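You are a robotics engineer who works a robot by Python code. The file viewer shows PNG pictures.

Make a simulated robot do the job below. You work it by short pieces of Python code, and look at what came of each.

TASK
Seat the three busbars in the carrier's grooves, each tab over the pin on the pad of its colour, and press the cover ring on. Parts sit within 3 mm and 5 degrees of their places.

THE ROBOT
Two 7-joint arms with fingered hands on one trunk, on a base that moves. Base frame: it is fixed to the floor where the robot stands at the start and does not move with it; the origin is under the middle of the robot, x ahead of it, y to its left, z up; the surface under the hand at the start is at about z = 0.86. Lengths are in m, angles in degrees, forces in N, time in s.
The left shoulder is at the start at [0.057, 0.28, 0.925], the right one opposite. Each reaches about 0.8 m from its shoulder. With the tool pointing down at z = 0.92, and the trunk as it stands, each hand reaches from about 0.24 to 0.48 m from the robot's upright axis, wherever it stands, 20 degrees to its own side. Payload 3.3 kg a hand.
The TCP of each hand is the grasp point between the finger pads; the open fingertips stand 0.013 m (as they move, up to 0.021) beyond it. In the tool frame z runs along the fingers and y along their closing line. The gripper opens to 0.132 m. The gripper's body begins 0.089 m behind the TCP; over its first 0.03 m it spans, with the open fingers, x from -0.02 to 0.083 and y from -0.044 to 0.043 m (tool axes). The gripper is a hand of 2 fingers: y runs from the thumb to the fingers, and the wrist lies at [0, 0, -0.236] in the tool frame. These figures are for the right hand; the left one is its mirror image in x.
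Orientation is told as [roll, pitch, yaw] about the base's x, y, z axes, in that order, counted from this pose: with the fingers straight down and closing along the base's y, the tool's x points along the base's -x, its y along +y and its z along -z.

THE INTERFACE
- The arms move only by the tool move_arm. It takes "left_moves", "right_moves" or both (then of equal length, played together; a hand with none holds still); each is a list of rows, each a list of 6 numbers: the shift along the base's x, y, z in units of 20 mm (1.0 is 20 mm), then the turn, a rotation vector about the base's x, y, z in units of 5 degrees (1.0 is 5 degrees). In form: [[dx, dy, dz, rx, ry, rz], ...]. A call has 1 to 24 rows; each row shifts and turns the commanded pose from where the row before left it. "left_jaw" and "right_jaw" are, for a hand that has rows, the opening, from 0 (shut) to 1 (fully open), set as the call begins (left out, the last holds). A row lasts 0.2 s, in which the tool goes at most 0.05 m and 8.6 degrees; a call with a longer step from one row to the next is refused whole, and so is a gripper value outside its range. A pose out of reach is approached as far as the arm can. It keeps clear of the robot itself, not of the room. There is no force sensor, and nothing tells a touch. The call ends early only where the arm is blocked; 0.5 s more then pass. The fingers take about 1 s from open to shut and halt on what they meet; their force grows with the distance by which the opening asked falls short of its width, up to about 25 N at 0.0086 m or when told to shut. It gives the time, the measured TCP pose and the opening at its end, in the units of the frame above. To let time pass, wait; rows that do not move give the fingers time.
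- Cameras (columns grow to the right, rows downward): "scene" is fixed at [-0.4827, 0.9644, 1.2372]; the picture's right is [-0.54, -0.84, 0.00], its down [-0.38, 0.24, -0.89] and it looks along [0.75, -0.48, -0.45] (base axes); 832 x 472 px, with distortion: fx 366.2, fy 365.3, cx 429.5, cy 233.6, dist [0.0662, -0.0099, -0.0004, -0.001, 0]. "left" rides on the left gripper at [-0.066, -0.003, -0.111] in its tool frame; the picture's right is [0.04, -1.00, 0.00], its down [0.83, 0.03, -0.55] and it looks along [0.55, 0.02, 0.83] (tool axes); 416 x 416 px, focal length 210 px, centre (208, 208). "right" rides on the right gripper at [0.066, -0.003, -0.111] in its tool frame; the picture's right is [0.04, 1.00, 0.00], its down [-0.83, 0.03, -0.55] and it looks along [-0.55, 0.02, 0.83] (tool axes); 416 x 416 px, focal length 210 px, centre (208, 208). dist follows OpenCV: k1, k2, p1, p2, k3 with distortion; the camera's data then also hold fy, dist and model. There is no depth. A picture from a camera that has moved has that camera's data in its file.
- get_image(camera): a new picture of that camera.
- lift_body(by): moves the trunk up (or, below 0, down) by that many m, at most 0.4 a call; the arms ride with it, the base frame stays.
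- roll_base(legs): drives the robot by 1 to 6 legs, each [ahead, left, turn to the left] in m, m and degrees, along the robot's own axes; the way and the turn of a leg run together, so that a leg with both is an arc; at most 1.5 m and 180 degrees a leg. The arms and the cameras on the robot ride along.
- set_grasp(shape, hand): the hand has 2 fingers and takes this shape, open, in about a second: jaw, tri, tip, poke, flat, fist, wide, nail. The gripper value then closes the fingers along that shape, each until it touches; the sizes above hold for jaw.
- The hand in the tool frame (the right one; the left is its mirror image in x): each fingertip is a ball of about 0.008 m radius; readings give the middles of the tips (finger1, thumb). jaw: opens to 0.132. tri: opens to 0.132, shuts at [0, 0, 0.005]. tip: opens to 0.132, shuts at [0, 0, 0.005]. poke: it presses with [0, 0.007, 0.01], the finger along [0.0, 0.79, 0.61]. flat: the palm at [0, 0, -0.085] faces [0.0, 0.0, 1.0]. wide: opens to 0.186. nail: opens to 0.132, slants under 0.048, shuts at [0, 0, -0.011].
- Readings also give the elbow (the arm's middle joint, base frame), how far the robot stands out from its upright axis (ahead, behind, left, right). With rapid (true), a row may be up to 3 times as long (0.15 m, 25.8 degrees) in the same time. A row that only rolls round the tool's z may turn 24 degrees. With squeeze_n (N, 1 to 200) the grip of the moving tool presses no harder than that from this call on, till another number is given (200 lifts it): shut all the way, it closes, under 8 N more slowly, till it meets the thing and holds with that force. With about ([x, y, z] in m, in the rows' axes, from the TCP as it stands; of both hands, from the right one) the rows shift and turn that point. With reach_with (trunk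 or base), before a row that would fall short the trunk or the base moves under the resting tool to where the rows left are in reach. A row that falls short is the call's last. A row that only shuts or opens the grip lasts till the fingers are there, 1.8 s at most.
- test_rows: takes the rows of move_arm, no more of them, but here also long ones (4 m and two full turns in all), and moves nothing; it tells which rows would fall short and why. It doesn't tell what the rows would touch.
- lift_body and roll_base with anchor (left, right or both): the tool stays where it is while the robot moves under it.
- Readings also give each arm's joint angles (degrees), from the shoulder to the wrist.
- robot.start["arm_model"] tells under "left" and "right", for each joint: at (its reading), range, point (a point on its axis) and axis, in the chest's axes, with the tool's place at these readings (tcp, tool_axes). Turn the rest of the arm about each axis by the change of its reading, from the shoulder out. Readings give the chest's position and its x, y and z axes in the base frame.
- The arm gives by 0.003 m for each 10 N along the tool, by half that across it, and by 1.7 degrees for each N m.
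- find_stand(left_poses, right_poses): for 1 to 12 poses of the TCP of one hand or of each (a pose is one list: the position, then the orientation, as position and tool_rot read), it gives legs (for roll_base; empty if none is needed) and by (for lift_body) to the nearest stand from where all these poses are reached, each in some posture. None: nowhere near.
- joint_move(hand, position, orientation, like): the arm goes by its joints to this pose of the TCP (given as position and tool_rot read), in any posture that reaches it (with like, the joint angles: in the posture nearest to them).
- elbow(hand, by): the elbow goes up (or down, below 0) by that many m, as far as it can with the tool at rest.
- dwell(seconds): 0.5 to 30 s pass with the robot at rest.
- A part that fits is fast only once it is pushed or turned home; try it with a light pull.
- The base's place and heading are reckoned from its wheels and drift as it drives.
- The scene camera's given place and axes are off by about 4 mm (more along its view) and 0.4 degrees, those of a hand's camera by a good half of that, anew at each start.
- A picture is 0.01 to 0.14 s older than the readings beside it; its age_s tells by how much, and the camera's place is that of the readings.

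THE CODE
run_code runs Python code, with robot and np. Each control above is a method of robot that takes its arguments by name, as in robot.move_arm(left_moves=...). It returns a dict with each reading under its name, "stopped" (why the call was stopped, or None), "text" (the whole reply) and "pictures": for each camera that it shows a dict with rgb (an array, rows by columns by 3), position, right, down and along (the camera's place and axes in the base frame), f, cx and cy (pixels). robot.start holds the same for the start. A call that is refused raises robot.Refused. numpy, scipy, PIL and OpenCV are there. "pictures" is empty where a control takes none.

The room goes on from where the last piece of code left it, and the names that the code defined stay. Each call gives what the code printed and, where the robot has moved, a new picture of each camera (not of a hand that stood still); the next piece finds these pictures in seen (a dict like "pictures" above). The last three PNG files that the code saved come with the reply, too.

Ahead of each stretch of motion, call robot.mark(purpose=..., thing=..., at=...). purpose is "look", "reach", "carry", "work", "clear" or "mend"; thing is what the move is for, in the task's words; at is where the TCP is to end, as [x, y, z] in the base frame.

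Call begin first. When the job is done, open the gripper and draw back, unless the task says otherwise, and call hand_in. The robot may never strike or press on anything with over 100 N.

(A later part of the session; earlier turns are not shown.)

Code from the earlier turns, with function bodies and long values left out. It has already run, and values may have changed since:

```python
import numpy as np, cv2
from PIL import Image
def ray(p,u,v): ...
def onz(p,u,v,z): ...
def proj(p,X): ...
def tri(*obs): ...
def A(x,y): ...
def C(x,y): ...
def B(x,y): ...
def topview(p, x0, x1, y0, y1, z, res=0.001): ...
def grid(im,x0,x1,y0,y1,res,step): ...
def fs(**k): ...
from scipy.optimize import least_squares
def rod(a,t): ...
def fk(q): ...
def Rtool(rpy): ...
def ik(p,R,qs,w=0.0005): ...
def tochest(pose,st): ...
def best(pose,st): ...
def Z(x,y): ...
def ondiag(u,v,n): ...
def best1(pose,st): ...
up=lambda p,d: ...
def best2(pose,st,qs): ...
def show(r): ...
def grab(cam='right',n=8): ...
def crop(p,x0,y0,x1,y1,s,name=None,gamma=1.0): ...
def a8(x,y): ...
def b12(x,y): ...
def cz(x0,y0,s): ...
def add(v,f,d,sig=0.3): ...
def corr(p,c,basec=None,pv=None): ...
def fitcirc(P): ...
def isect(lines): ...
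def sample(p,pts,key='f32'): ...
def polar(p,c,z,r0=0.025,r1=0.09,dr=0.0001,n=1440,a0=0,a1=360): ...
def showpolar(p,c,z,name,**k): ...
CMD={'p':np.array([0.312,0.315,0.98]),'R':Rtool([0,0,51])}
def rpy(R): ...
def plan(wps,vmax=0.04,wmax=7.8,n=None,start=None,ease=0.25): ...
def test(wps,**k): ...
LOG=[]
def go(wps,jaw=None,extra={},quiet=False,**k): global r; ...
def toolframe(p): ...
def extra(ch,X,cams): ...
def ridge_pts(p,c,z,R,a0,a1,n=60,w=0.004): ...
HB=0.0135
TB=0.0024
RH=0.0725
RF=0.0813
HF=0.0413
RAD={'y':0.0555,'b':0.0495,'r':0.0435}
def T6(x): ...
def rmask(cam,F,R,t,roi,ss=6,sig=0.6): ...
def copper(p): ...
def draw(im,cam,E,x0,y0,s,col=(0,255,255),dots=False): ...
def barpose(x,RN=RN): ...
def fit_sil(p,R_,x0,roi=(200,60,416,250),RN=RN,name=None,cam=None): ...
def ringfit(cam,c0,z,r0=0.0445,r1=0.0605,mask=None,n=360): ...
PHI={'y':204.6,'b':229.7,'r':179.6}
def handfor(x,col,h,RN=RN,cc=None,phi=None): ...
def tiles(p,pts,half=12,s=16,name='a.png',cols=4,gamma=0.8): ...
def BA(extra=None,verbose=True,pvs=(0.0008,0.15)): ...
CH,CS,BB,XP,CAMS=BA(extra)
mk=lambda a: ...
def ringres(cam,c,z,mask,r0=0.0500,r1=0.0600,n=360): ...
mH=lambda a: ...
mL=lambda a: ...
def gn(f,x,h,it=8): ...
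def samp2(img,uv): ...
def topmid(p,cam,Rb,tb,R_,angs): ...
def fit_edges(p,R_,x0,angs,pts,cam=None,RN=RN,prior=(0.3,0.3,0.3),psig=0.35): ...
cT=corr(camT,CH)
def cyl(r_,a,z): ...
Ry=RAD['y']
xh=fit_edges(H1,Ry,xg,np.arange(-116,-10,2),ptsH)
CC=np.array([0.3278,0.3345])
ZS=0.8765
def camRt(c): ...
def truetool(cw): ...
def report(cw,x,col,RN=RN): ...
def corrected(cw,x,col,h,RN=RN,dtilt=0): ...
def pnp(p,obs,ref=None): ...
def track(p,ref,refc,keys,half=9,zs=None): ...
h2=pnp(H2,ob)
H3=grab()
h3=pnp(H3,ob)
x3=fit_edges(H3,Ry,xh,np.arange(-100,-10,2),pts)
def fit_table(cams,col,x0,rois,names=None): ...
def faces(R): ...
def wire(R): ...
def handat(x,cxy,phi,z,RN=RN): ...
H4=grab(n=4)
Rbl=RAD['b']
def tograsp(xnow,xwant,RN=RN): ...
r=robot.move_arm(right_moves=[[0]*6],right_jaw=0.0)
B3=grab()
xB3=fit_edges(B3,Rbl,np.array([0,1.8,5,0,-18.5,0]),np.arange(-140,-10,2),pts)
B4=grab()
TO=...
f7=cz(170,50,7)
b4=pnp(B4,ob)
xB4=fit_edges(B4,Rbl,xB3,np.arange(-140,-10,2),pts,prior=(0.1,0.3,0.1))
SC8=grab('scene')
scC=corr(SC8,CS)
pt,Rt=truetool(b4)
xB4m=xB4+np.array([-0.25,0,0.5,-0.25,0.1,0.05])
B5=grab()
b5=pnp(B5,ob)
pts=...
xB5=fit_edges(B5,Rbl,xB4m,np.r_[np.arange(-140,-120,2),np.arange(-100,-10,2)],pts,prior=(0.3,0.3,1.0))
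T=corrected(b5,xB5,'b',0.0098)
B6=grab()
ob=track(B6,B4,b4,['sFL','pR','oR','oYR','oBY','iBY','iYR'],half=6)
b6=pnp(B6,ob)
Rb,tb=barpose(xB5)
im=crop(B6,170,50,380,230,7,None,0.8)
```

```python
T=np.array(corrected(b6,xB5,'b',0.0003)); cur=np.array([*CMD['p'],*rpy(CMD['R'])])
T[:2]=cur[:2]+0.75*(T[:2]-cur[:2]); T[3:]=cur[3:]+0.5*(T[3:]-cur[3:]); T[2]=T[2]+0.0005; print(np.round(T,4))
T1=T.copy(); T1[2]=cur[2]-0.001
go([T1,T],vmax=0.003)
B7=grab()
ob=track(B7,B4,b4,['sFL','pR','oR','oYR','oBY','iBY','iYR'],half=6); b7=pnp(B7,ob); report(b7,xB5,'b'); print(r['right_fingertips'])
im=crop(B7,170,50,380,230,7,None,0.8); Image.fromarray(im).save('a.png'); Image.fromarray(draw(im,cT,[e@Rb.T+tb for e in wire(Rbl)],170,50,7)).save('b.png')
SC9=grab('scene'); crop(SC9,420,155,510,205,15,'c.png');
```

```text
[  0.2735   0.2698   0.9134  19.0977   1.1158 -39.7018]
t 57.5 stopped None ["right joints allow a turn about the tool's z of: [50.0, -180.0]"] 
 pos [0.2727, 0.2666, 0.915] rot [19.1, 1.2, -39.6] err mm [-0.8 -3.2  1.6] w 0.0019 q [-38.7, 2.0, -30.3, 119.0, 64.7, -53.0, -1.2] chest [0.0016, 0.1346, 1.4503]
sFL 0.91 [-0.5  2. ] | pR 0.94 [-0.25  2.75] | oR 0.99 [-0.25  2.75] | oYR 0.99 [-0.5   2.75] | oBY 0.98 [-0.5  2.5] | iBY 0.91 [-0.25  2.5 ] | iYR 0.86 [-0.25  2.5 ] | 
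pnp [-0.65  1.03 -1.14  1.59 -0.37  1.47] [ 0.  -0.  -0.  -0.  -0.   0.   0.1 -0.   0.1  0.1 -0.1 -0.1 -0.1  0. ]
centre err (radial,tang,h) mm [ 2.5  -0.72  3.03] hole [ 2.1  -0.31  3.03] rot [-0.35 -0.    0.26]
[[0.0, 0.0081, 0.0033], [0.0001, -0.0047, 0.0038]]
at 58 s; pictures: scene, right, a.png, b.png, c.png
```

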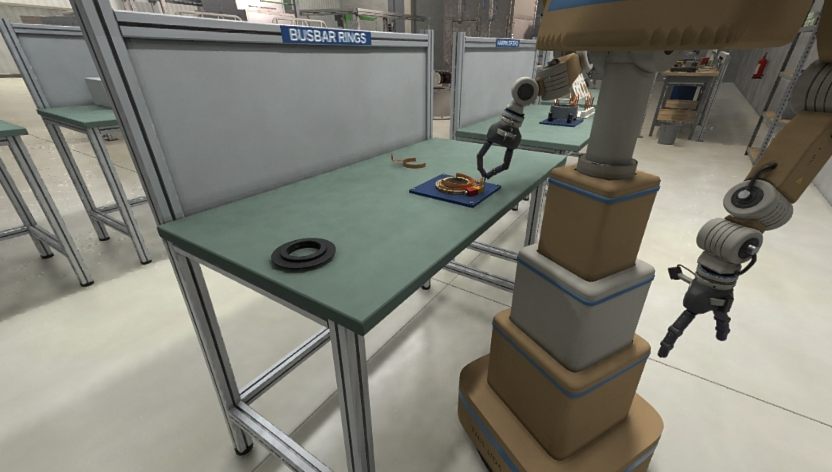

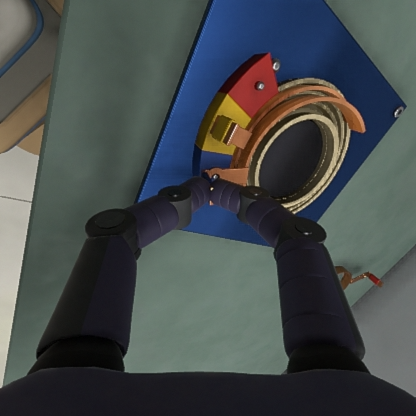

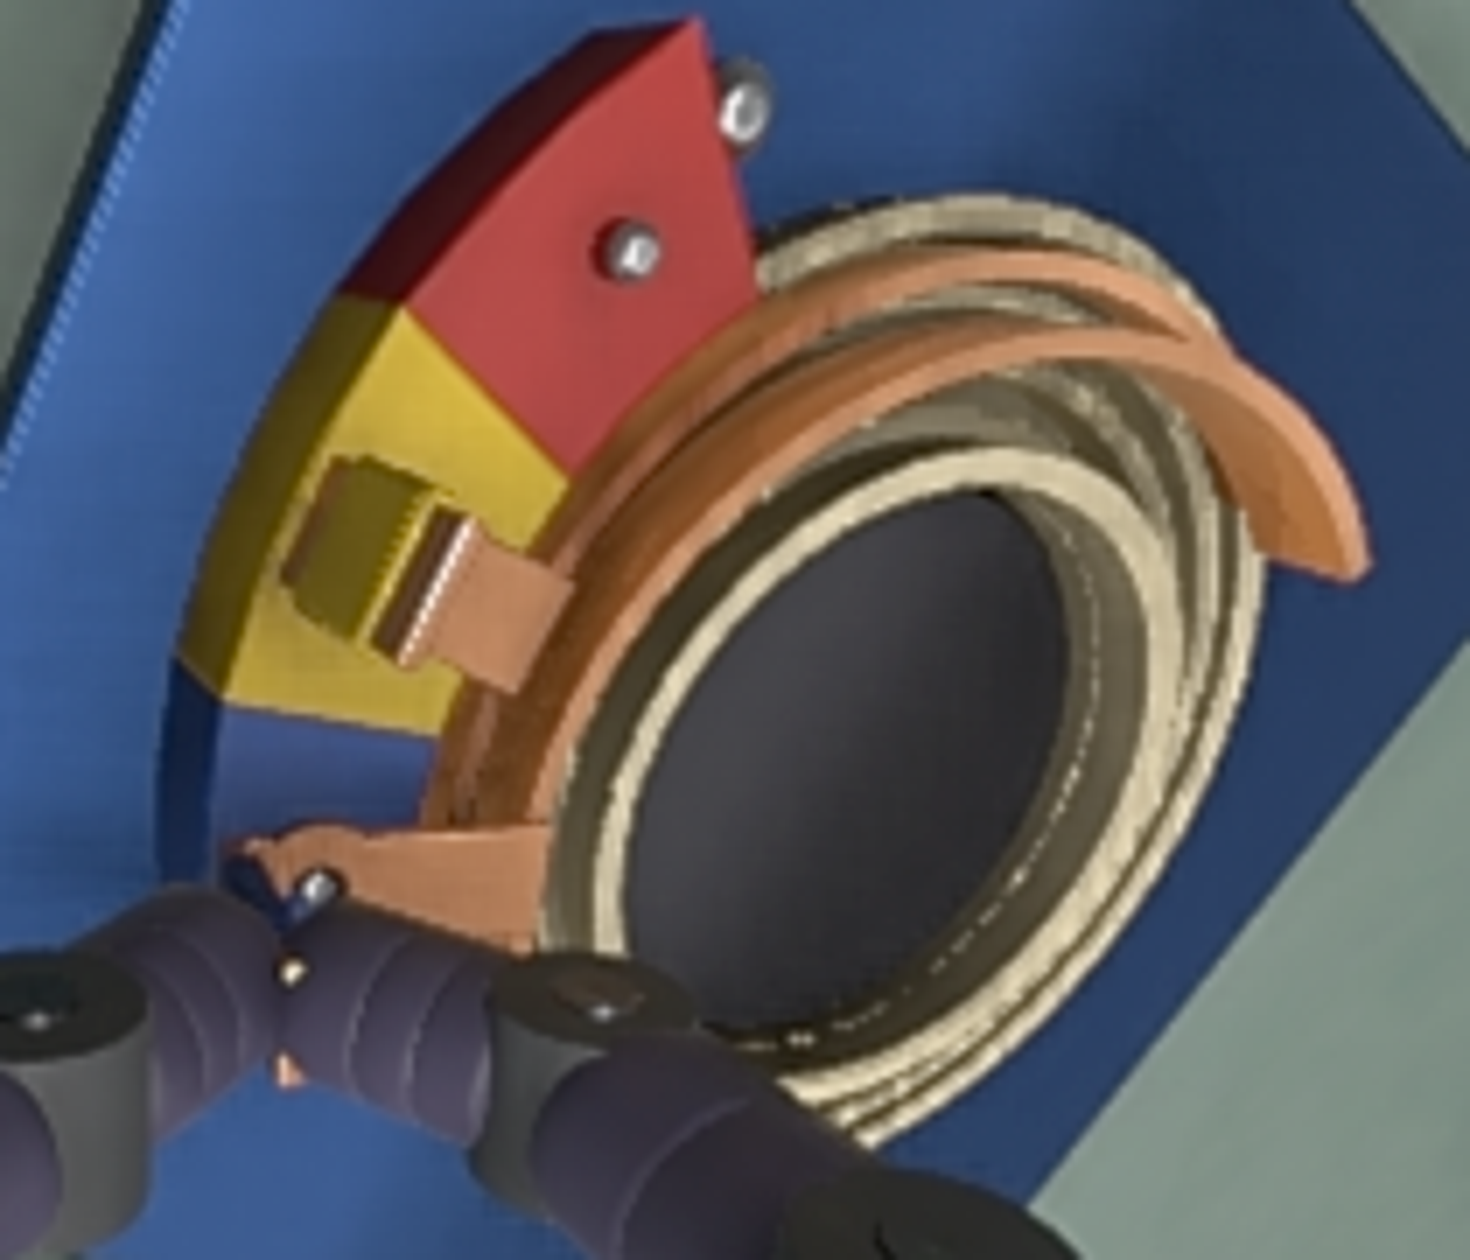

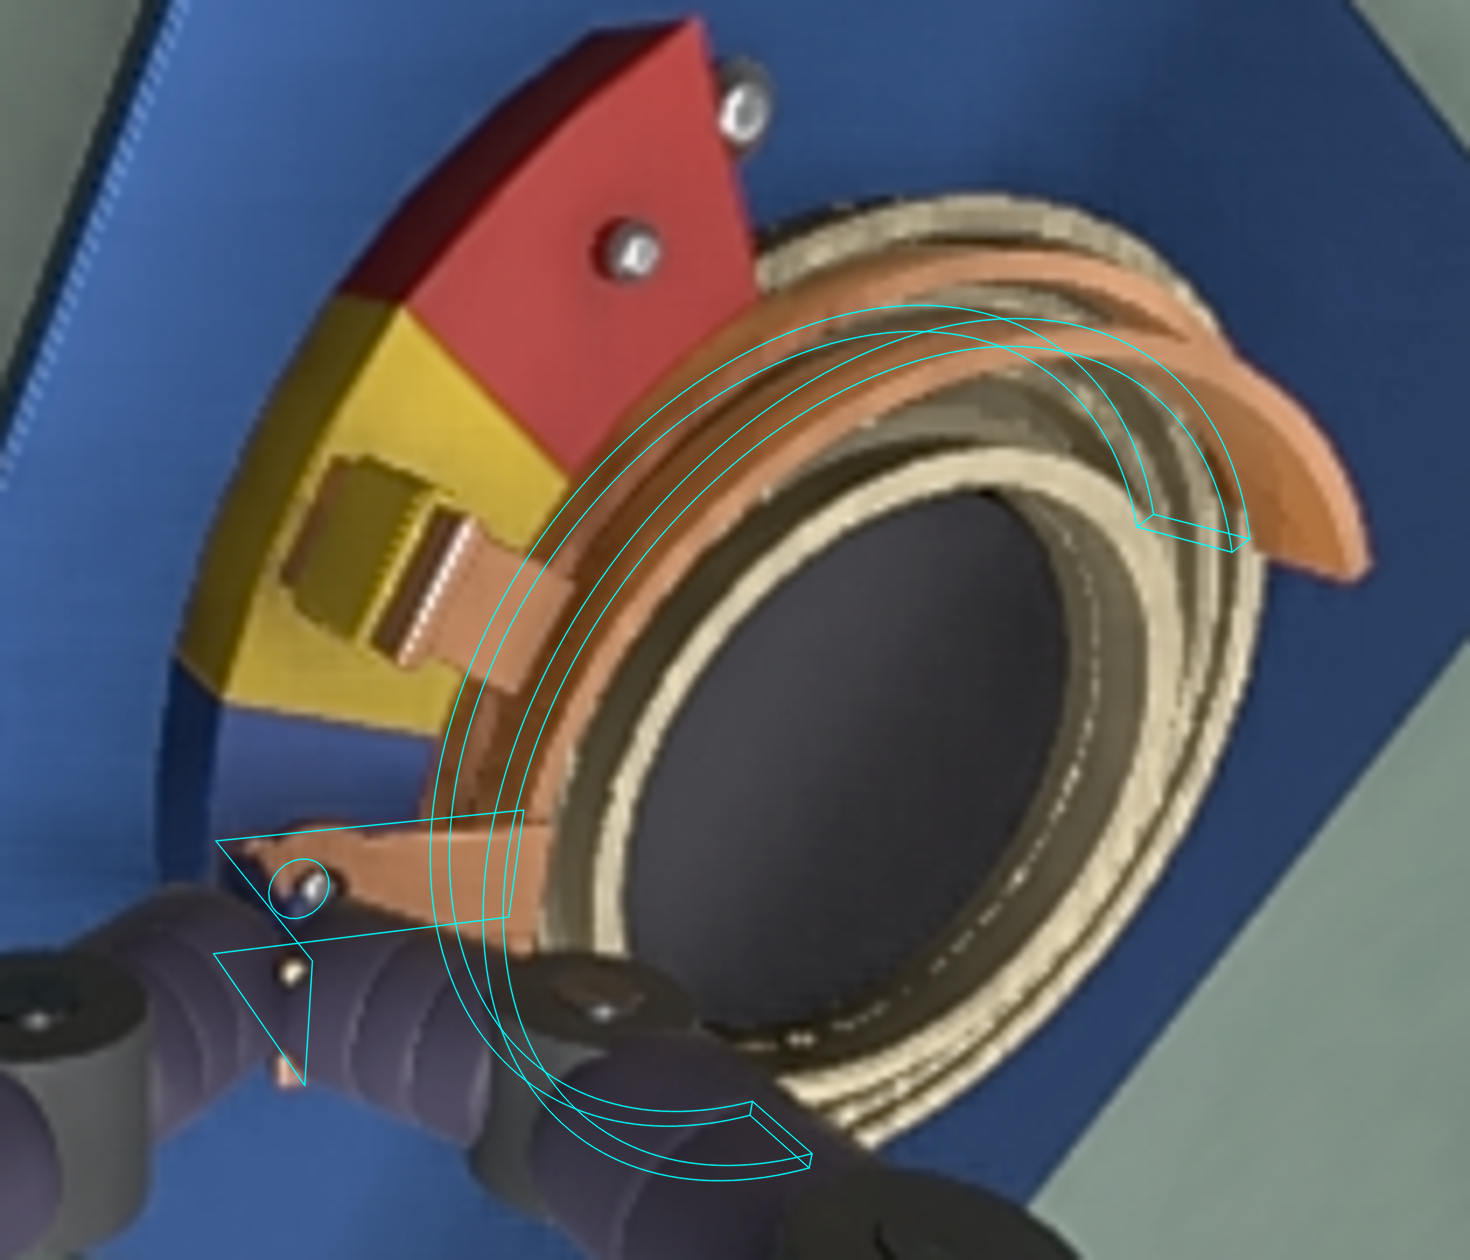

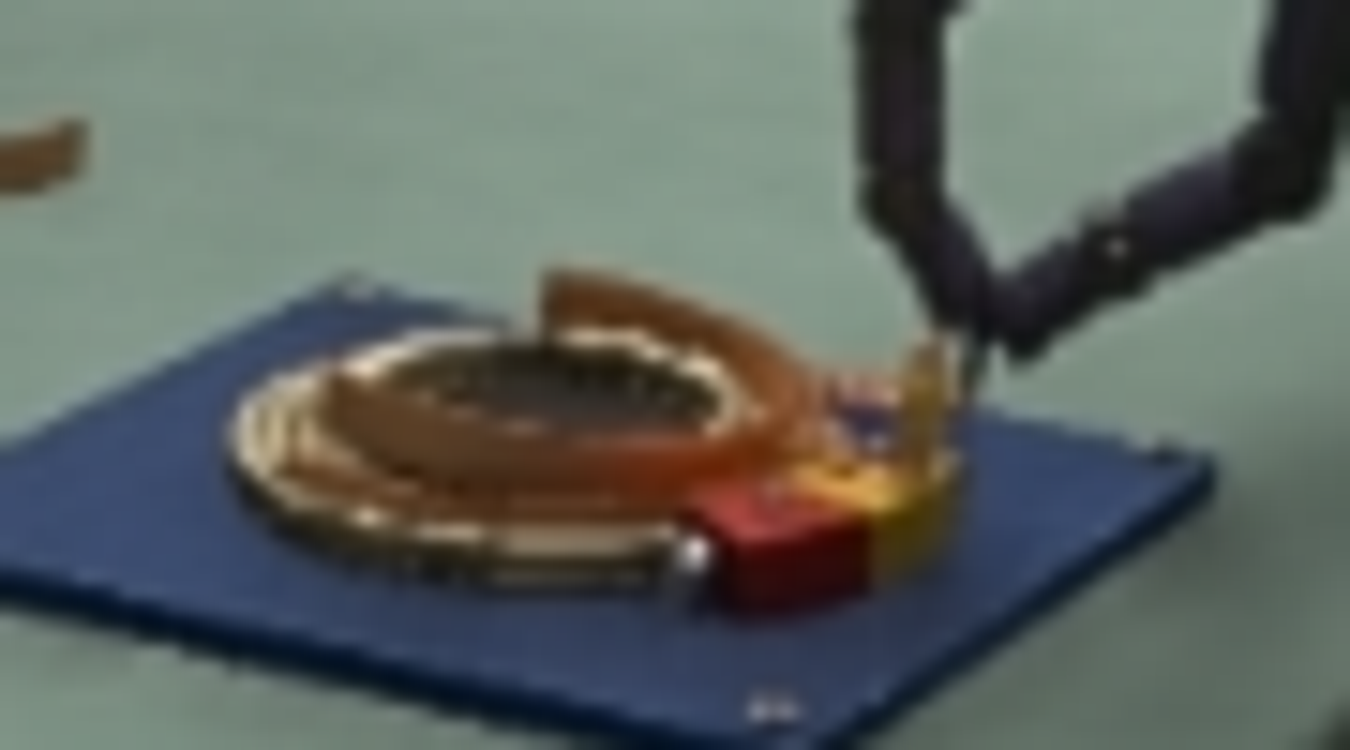

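```python
pts=[(cyl(Rbl,-145,HB),f7(1360,577)),(cyl(Rbl-TB/2,-145,0),f7(1258,555)),(np.array([Rbl-TB/2,-0.006,HB+0.002]),f7(549,828)),(np.array([RF,0.006,HF]),f7(288,1085)),(np.array([RH,0,HB+0.002]),f7(313,895))]
x0=xB5+np.array([0,-0.8,0,0,8,0])
xB7=fit_edges(B7,Rbl,x0,np.r_[np.arange(-140,-122,2),np.arange(-96,-10,2)],pts,prior=(0.3,0.3,1.0)); print(xB7); pt,Rt=report(b7,xB7,'b')
def under(cw,x,R_,angs,RN=RN):
    pt,Rt=truetool(cw); Rb,tb=barpose(x,RN)
    for a in angs:
        P=pt+Rt@(Rb@cyl(R_,a,0)+tb); print(a,'r %.2f z %.2f'%(np.linalg.norm(P[:2]-CC)*1e3,P[2]*1e3),end=' | ')
    print()
under(b7,xB7,Rbl,[-145,-110,-80,-50,-25,0,25,50,95]); under(b6,xB5,Rbl,[-145,-110,-80,-50,-25,0,25,50,95]);under(h2,xh,Ry,[-120,-80,-50,-25,0,25,50,95,120]);under(h3,x3,Ry,[-120,-80,-50,-25,0,25,50,95,120])
Rb,tb=barpose(xB7); im=crop(B7,170,50,380,230,7,None,0.8); Image.fromarray(draw(im,cT,[e@Rb.T+tb for e in wire(Rbl)],170,50,7)).save('b.png')
ob=track(H4,H3,h3,['sNL','sFR','sNR','pR','oR','oYR'],half=6); h4=pnp(H4,ob)
Image.fromarray(np.vstack([showpolar(h4,CC,0.8845,None,r0=0.035,r1=0.065,dr=0.00005,a0=0,a1=200),showpolar(CAMS['L1'],CC,0.8845,None,r0=0.035,r1=0.065,dr=0.00005,a0=130,a1=330)])).save('a.png')
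print(r['text'])
```

```text
n 50 thick 0.0024000000000000002 rms px 0.17726321093641256 pts [ 0.2 -0.1 -0.7  0.1  0.7 -0.4  0.   0.4  0.5 -0.1] sd [0.4  0.15 0.76 0.57 0.32 0.25]
[  1.0666   2.045    4.4964   1.8478 -12.5955  -0.1505]
centre err (radial,tang,h) mm [-0.01 -0.45 13.16] hole [ 0.66 -0.3   4.67] rot [0.37 6.65 0.18]
-145 r 49.56 z 894.17 | -110 r 49.90 z 891.32 | -80 r 49.92 z 888.35 | -50 r 49.68 z 885.73 | -25 r 49.39 z 884.33 | 0 r 49.16 z 883.93 | 25 r 49.04 z 884.60 | 50 r 49.03 z 886.22 | 95 r 49.05 z 890.48 | 
-145 r 50.14 z 887.17 | -110 r 50.48 z 887.08 | -80 r 50.50 z 887.05 | -50 r 50.25 z 887.05 | -25 r 49.89 z 887.09 | 0 r 49.45 z 887.15 | 25 r 49.02 z 887.23 | 50 r 48.68 z 887.30 | 95 r 48.49 z 887.38 | 
-120 r 55.44 z 889.32 | -80 r 55.81 z 889.51 | -50 r 56.00 z 889.61 | -25 r 56.05 z 889.66 | 0 r 56.01 z 889.65 | 25 r 55.87 z 889.59 | 50 r 55.66 z 889.49 | 95 r 55.24 z 889.27 | 120 r 55.06 z 889.18 | 
-120 r 55.83 z 876.46 | -80 r 55.34 z 876.10 | -50 r 55.00 z 875.97 | -25 r 54.82 z 875.98 | 0 r 54.77 z 876.10 | 25 r 54.86 z 876.31 | 50 r 55.07 z 876.56 | 95 r 55.61 z 876.98 | 120 r 55.90 z 877.12 | 
sNL 0.98 [ 3.25 -2.5 ] | sFR 0.76 [ 1.75 -1.  ] | sNR 0.99 [ 1.75 -0.5 ] | pR 0.98 [ 3. -1.] | oR 0.99 [ 3.25 -1.5 ] | oYR 1.0 [ 2.75 -1.  ] | 
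pnp [-0.98 -1.13 -1.06 -2.3   0.11 -0.28] [ 0.   0.   0.   0.1  0.  -0.1 -0.   0.1 -0.   0. ]
clock: 57.5
left_position: [-0.2962, 0.1809, 0.6927]
left_tool_rot: [-2.3, 2.1, -14.3]
left_gripper_width: 0.1319
left_shape: jaw
left_fingertips: [[0.0004, 0.0739, 0.0049], [-0.0002, -0.074, 0.0053]]
left_joint angles: [-23.5, 6.7, -11.1, 55.2, 0.5, -33.3, 0.6]
left_elbow: [-0.3094, 0.0781, 1.1707]
right_position: [0.2727, 0.2666, 0.915]
right_tool_rot: [19.1, 1.2, -39.6]
right_gripper_width: 0.0019
right_shape: jaw
right_fingertips: [[0.0, 0.0081, 0.0033], [0.0001, -0.0047, 0.0038]]
right_joint angles: [-38.7, 2.0, -30.3, 119.0, 64.7, -53.0, -1.2]
right_elbow: [0.2755, -0.0138, 1.2095]
right joints allow a turn about the tool's z of: [50.0, -180.0]
trunk travel left (down, up): [-0.732, 0.029]
robot x, y, heading: [0.006, 0.1333, 87.7]
stands out: [0.28, 0.298, 0.365, 0.342]
chest position: [0.0016, 0.1346, 1.4503]
chest axes: [[0.04, 0.9992, 0.0012], [-0.9992, 0.04, -0.0012], [-0.0013, -0.0012, 1.0]]
at 58 s; pictures: b.png, a.png
```

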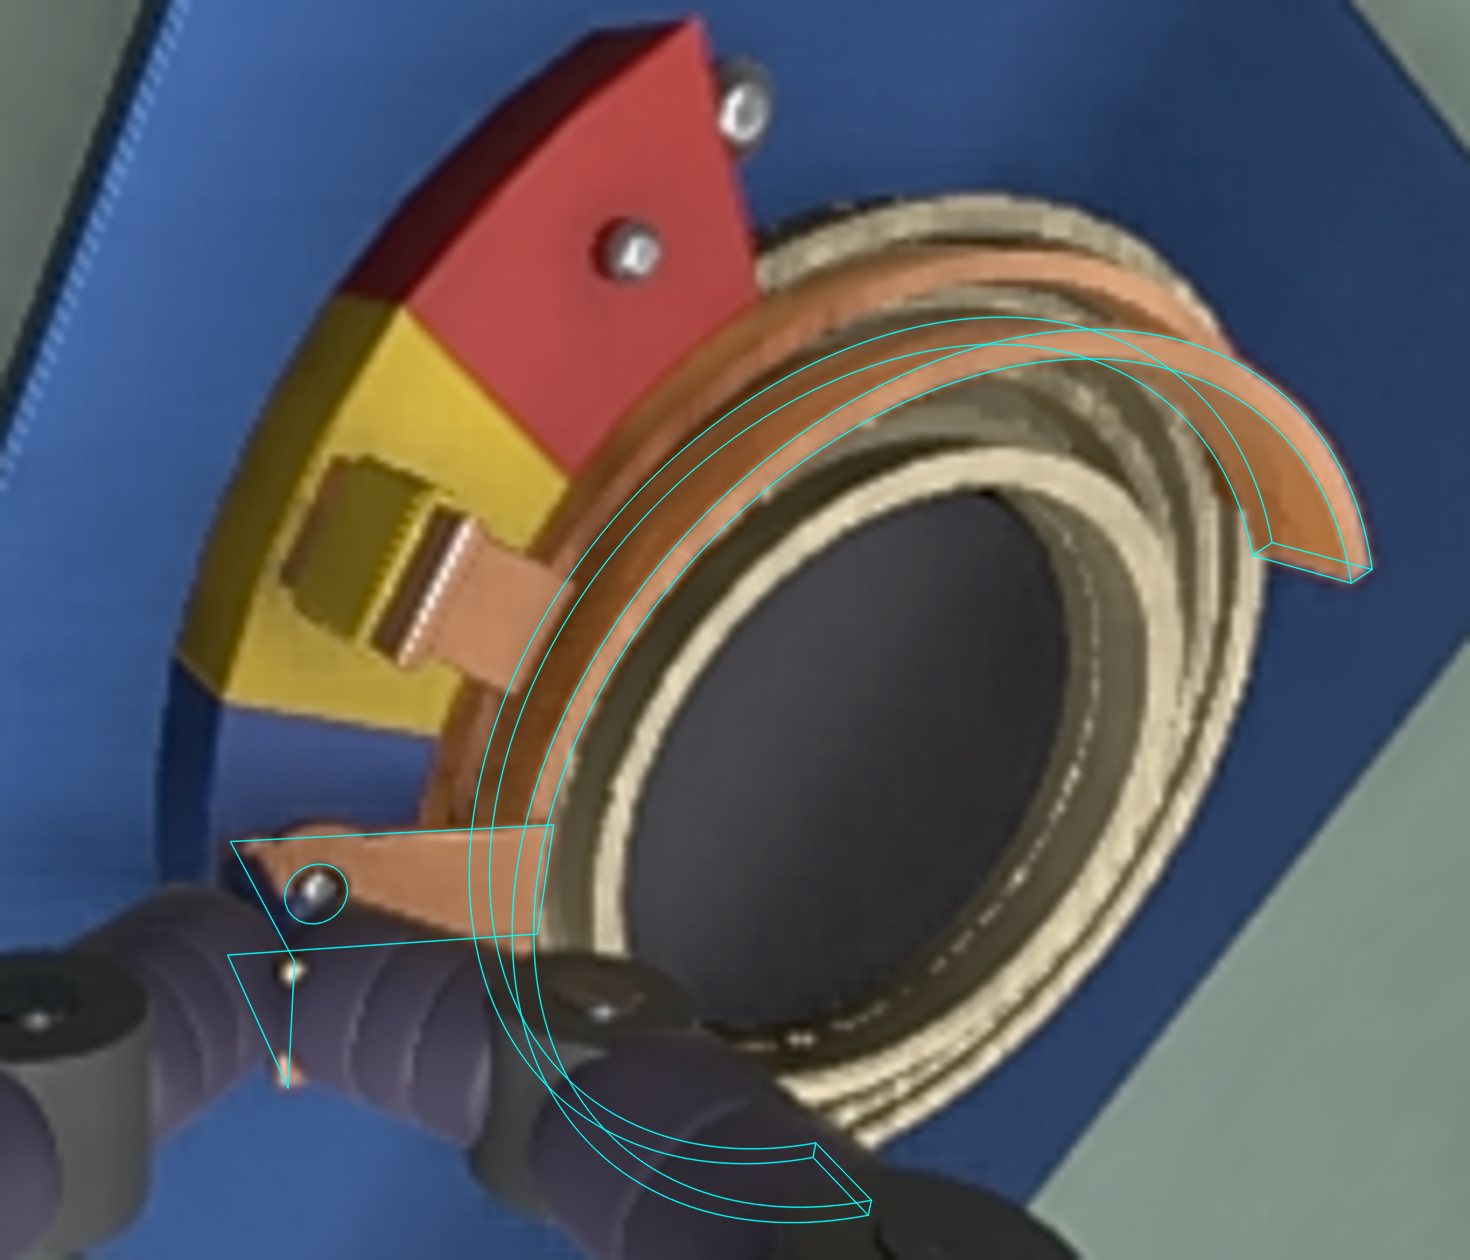

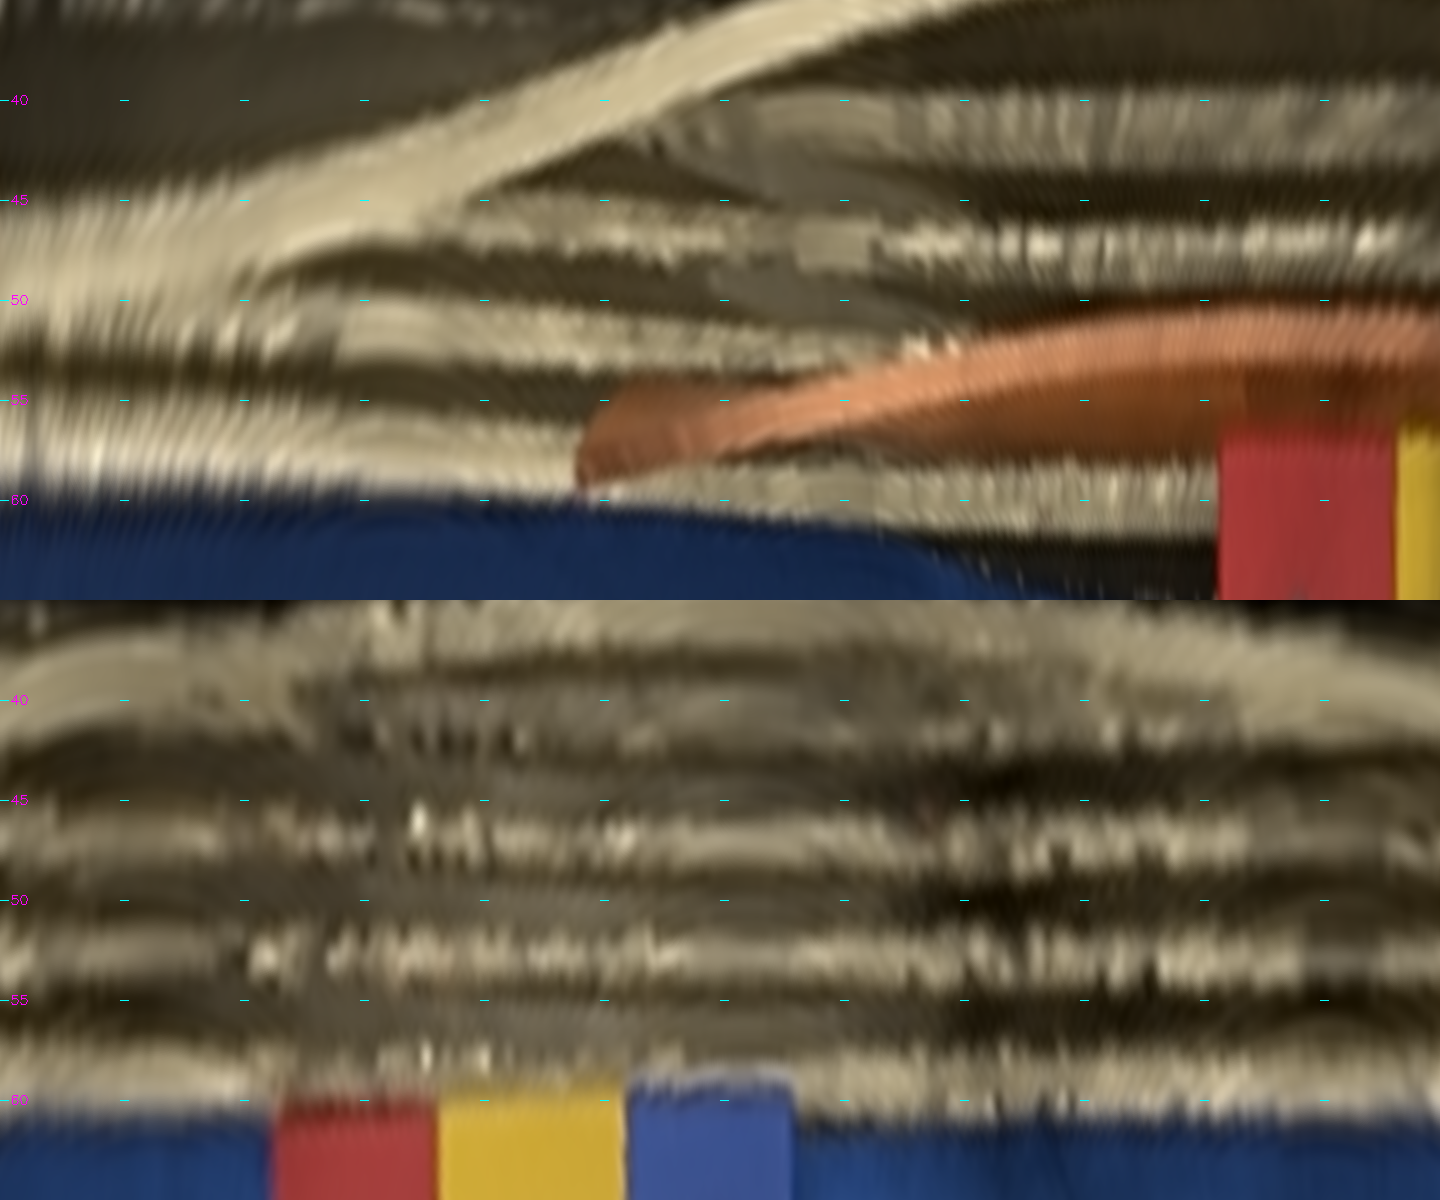

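```python
def seated(p,cw,col,angs,z=ZS,free=False):
    R_=RAD[col]; Rd=rod([0,0,1],np.radians(PHI[col])); c=np.r_[CC,z]
    for it in range(2):
        E=[e for e in topmid(p,cw,Rd,c,R_,angs) if 0.0016<e[2]<0.0032]
        P=np.array([onz(cw,*e[1],z+HB) for e in E]); 
        s=least_squares(lambda c2:(np.linalg.norm(P[:,:2]-c2,axis=1)-R_)*1e4,c[:2],loss='soft_l1'); c[:2]=s.x
    rr=np.linalg.norm(P[:,:2]-CC,axis=1)*1e3; aa=np.degrees([e[0] for e in E])
    print(len(E),'centre off (rad,tan) mm',np.round((Rd.T@(c-np.r_[CC,z]))[:2]*1e3,2),'rms',round(s.fun.std()/10,2),[(int(a),round(x,1)) for a,x in list(zip(aa,rr))[::5]])
seated(H4,h4,'y',np.r_[np.arange(-100,-10,2),np.arange(12,70,2)])
seated(B4,b4,'y',np.r_[np.arange(-80,-10,2),np.arange(10,20,2)])
seated(B5,b5,'y',np.r_[np.arange(-90,-10,2)])
seated(B7,b7,'y',np.r_[np.arange(-80,-10,2)])
import matplotlib; matplotlib.use('Agg'); import matplotlib.pyplot as plt
fig,ax=plt.subplots(3,1,figsize=(13,12))
for a,(nm,cw,angs) in zip(ax,[('L1',CAMS['L1'],[205,230,250,290,330,20,60,110,150]),('H4',h4,[100,115,130,150,170]),('H1',CAMS['H1'],[20,60,135,150,165])]):
    for an in angs:
        im,rr,aa=polar(cw,CC,0.8835,0.038,0.064,0.0001,30,an-7,an+7); a.plot(rr*1e3,im.mean((1,2)),label=str(an))
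    a.legend(); a.set_title(nm); a.set_xticks(np.arange(38,64)); a.grid()
plt.tight_layout(); plt.savefig('a.png'); plt.close()
for nm,cw,i in [('H1',CAMS['H1'],3),('H2',h2,4),('H3',h3,5),('B4',b4,-4),('B5',b5,-3),('B6',b6,-2),('B7',b7,-1)]:
    print(nm,np.round((truetool(cw)[0]-LOG[i][0])*1e3,1),np.round((np.array(LOG[i][2])-LOG[i][0])*1e3,1))
```

```text
61 centre off (rad,tan) mm [-0.51 -0.29] rms 0.18 [(-100, np.float64(55.3)), (-90, np.float64(55.8)), (-80, np.float64(55.8)), (-68, np.float64(55.4)), (-58, np.float64(55.5)), (-48, np.float64(55.4)), (-38, np.float64(55.3)), (-28, np.float64(55.1)), (-18, np.float64(55.1)), (14, np.float64(54.9)), (24, np.float64(55.0)), (36, np.float64(54.8)), (66, np.float64(55.4))]
36 centre off (rad,tan) mm [-0.18 -0.11] rms 0.17 [(-80, np.float64(55.5)), (-70, np.float64(55.4)), (-59, np.float64(55.8)), (-42, np.float64(55.1)), (-32, np.float64(55.1)), (-22, np.float64(55.2)), (-12, np.float64(55.3)), (18, np.float64(55.3))]
33 centre off (rad,tan) mm [-0.21 -0.19] rms 0.13 [(-82, np.float64(55.6)), (-72, np.float64(55.5)), (-62, np.float64(55.6)), (-52, np.float64(55.7)), (-38, np.float64(55.5)), (-26, np.float64(55.4)), (-16, np.float64(55.2))]
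31 centre off (rad,tan) mm [-0.01 -0.23] rms 0.15 [(-80, np.float64(55.7)), (-70, np.float64(55.7)), (-59, np.float64(55.8)), (-48, np.float64(55.3)), (-32, np.float64(55.6)), (-22, np.float64(55.6)), (-12, np.float64(55.5))]
Traceback (most recent call last):
  File "code48", line 14, in <module>
    import matplotlib; matplotlib.use('Agg'); import matplotlib.pyplot as plt
    ^^^^^^^^^^^^^^^^^
ModuleNotFoundError: No module named 'matplotlib'
at 58 s; pictures: none, as the robot has not moved
```

```python
def plot(sets,x0,x1,name,W=1400,H=400,ymax=230):
    ims=[]
    cols=[(255,0,0),(0,150,0),(0,0,255),(200,0,200),(0,170,170),(200,130,0),(0,0,0),(120,120,120),(255,120,160)]
    for nm,cur in sets:
        im=np.full((H,W,3),255,np.uint8)
        for x in range(int(x0),int(x1)+1):
            X=int((x-x0)/(x1-x0)*W); cv2.line(im,(X,0),(X,H),(220,220,220),1); cv2.putText(im,str(x),(X+2,H-4),0,0.45,(0,0,0),1)
        for i,(lab,xs,ys) in enumerate(cur):
            P=np.stack([(xs-x0)/(x1-x0)*W,H-ys/ymax*H],1).astype(np.int32); cv2.polylines(im,[P],False,cols[i],1,cv2.LINE_AA); cv2.putText(im,str(lab),(60+50*i,15),0,0.5,cols[i],2)
        cv2.putText(im,nm,(4,15),0,0.6,(0,0,0),2); ims.append(im)
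    Image.fromarray(np.vstack(ims)).save(name)
sets=[]
for nm,cw,angs in [('L1',CAMS['L1'],[205,230,250,290,330,20,60,110,150]),('H4',h4,[100,115,130,150,170]),('H1',CAMS['H1'],[20,60,135,150,165])]:
    cur=[]
    for an in angs:
        im,rr,aa=polar(cw,CC,0.8835,0.038,0.064,0.0001,30,an-7,an+7); cur.append((an,rr*1e3,im.mean((1,2))))
    sets.append((nm,cur))
plot(sets,38,64,'a.png')
for nm,cw,i in [('H1',CAMS['H1'],3),('H2',h2,4),('H3',h3,5),('B4',b4,-4),('B5',b5,-3),('B6',b6,-2),('B7',b7,-1)]:
    print(nm,np.round((truetool(cw)[0]-LOG[i][0])*1e3,1),np.round((np.array(LOG[i][2])-LOG[i][0])*1e3,1),cw['position'])
```

```text
H1 [ 0.2 -1.1 -0.6] [-0.3 -0.8  0.3] [0.1916 0.3412 1.0453]
H2 [-0.1 -1.2  1.1] [-1.4 -0.1  1.4] [0.1925 0.3424 1.0313]
H3 [ 0.3 -1.6  0.2] [ 0.7 -0.9  0.5] [0.1919 0.3421 1.0166]
B4 [-0.2  0.1 -0.6] [ 1.  -0.3  0.7] [0.2014 0.2832 1.0436]
B5 [ 0.5 -1.5 -1.6] [ 1.   0.  -1.4] [0.2028 0.2788 1.0285]
B6 [-0.1 -1.  -0.8] [ 0.3 -0.2 -1.3] [0.2012 0.2804 1.0276]
B7 [-1.6 -2.9  1.4] [-0.8 -3.2  1.6] [0.201  0.2774 1.0207]
at 58 s; pictures: a.png
```

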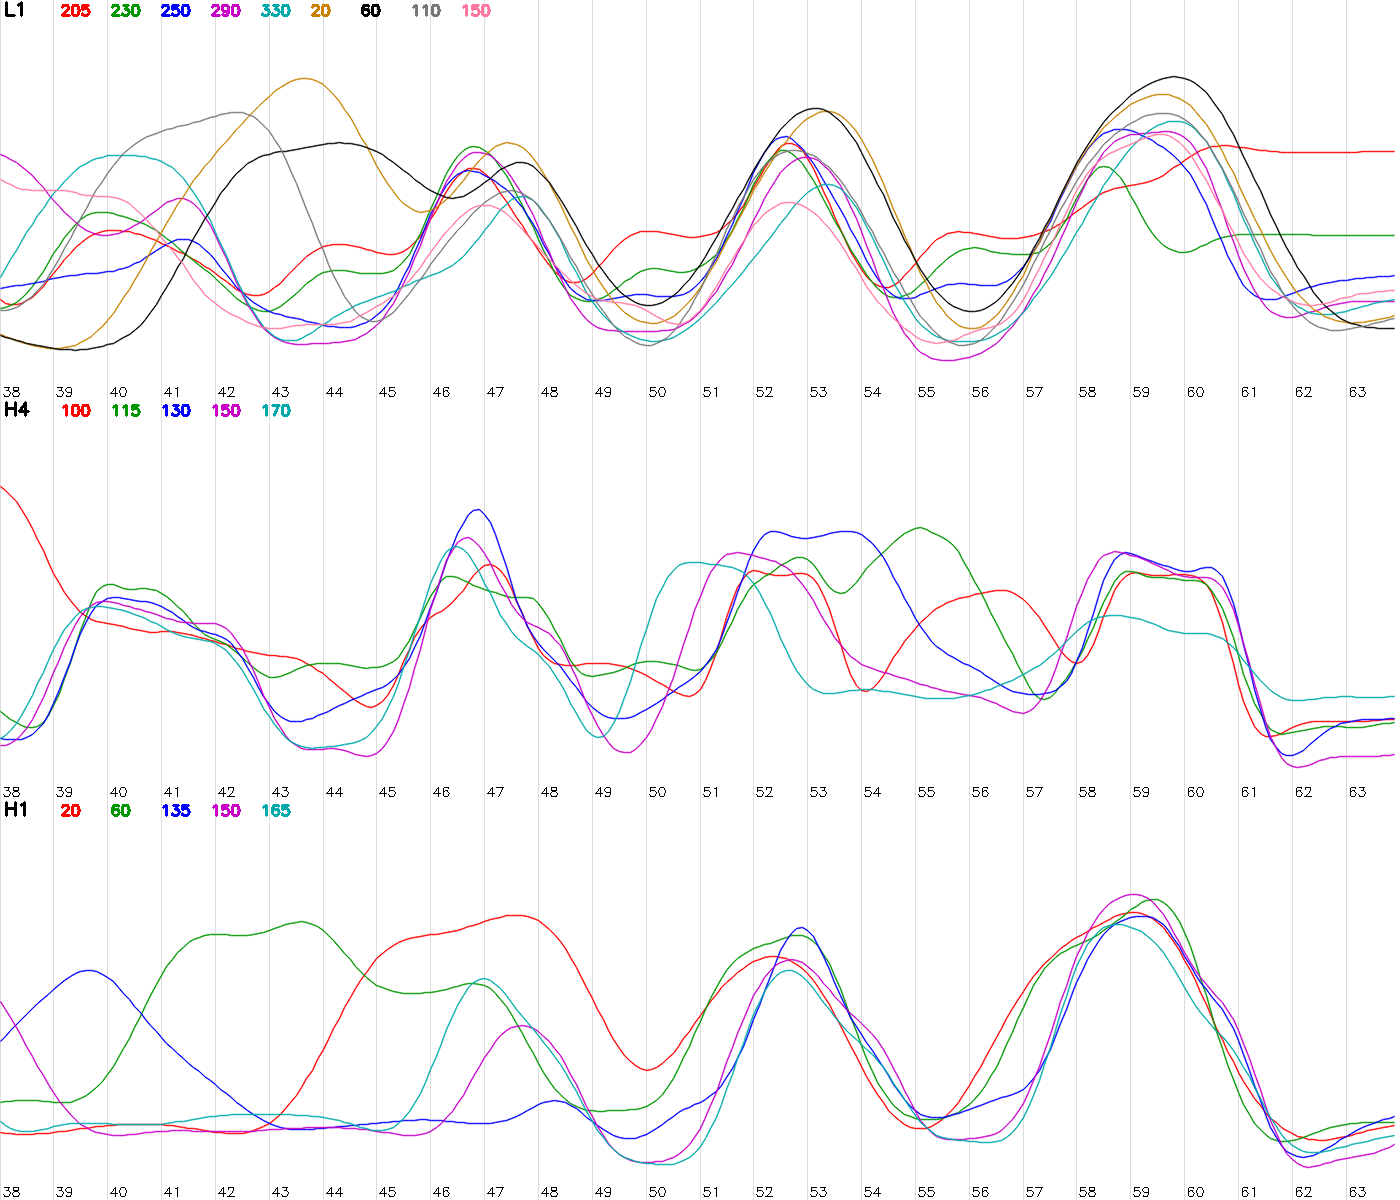

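```python
robot.mark(purpose="mend",thing="blue busbar",at=[0.2730,0.2692,0.9225])
er=np.array([np.cos(np.radians(PHI['b'])),np.sin(np.radians(PHI['b'])),0])
T2=T.copy(); T2[:3]+=0.0006*er; T2[2]=0.9228
go([T2],vmax=0.005)
B8=grab()
ob=track(B8,B4,b4,['sFL','pR','oR','oYR','oBY','iBY','iYR'],half=6); b8_=pnp(B8,ob); report(b8_,xB5,'b'); print(r['right_fingertips'])
Rb,tb=barpose(xB5)
im=crop(B8,170,50,380,230,7,None,0.8); Image.fromarray(im).save('a.png'); Image.fromarray(draw(im,cT,[e@Rb.T+tb for e in wire(Rbl)],170,50,7)).save('b.png')
```

```text
t 58.5 stopped None ["right joints allow a turn about the tool's z of: [60.0, -170.0]"] 
 pos [0.2734, 0.268, 0.9219] rot [19.1, 1.2, -39.8] err mm [ 0.3 -1.3 -0.9] w 0.0018 q [-38.7, 1.3, -30.3, 120.8, 67.2, -53.2, -4.7] chest [0.0036, 0.1351, 1.4504]
sFL 0.96 [0. 1.] | pR 0.96 [0.75 1.5 ] | oR 0.99 [0.5  1.75] | oYR 0.99 [0.5  1.75] | oBY 0.99 [0.5  1.75] | iBY 0.94 [0.75 1.5 ] | iYR 0.9 [0.75 1.5 ] | 
pnp [-0.76 -0.01 -0.94  3.31  0.1  -0.34] [ 0.1 -0.  -0.1  0.1  0.1 -0.   0.1 -0.1  0.1 -0.1 -0.2  0.  -0.2  0.1]
centre err (radial,tang,h) mm [ 0.31 -0.59  9.42] hole [-0.1  -0.19  9.47] rot [-0.37 -0.04  0.25]
[[0.0, 0.0081, 0.0033], [0.0001, -0.0047, 0.0038]]
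at 59 s; pictures: scene, right, a.png, b.png
```

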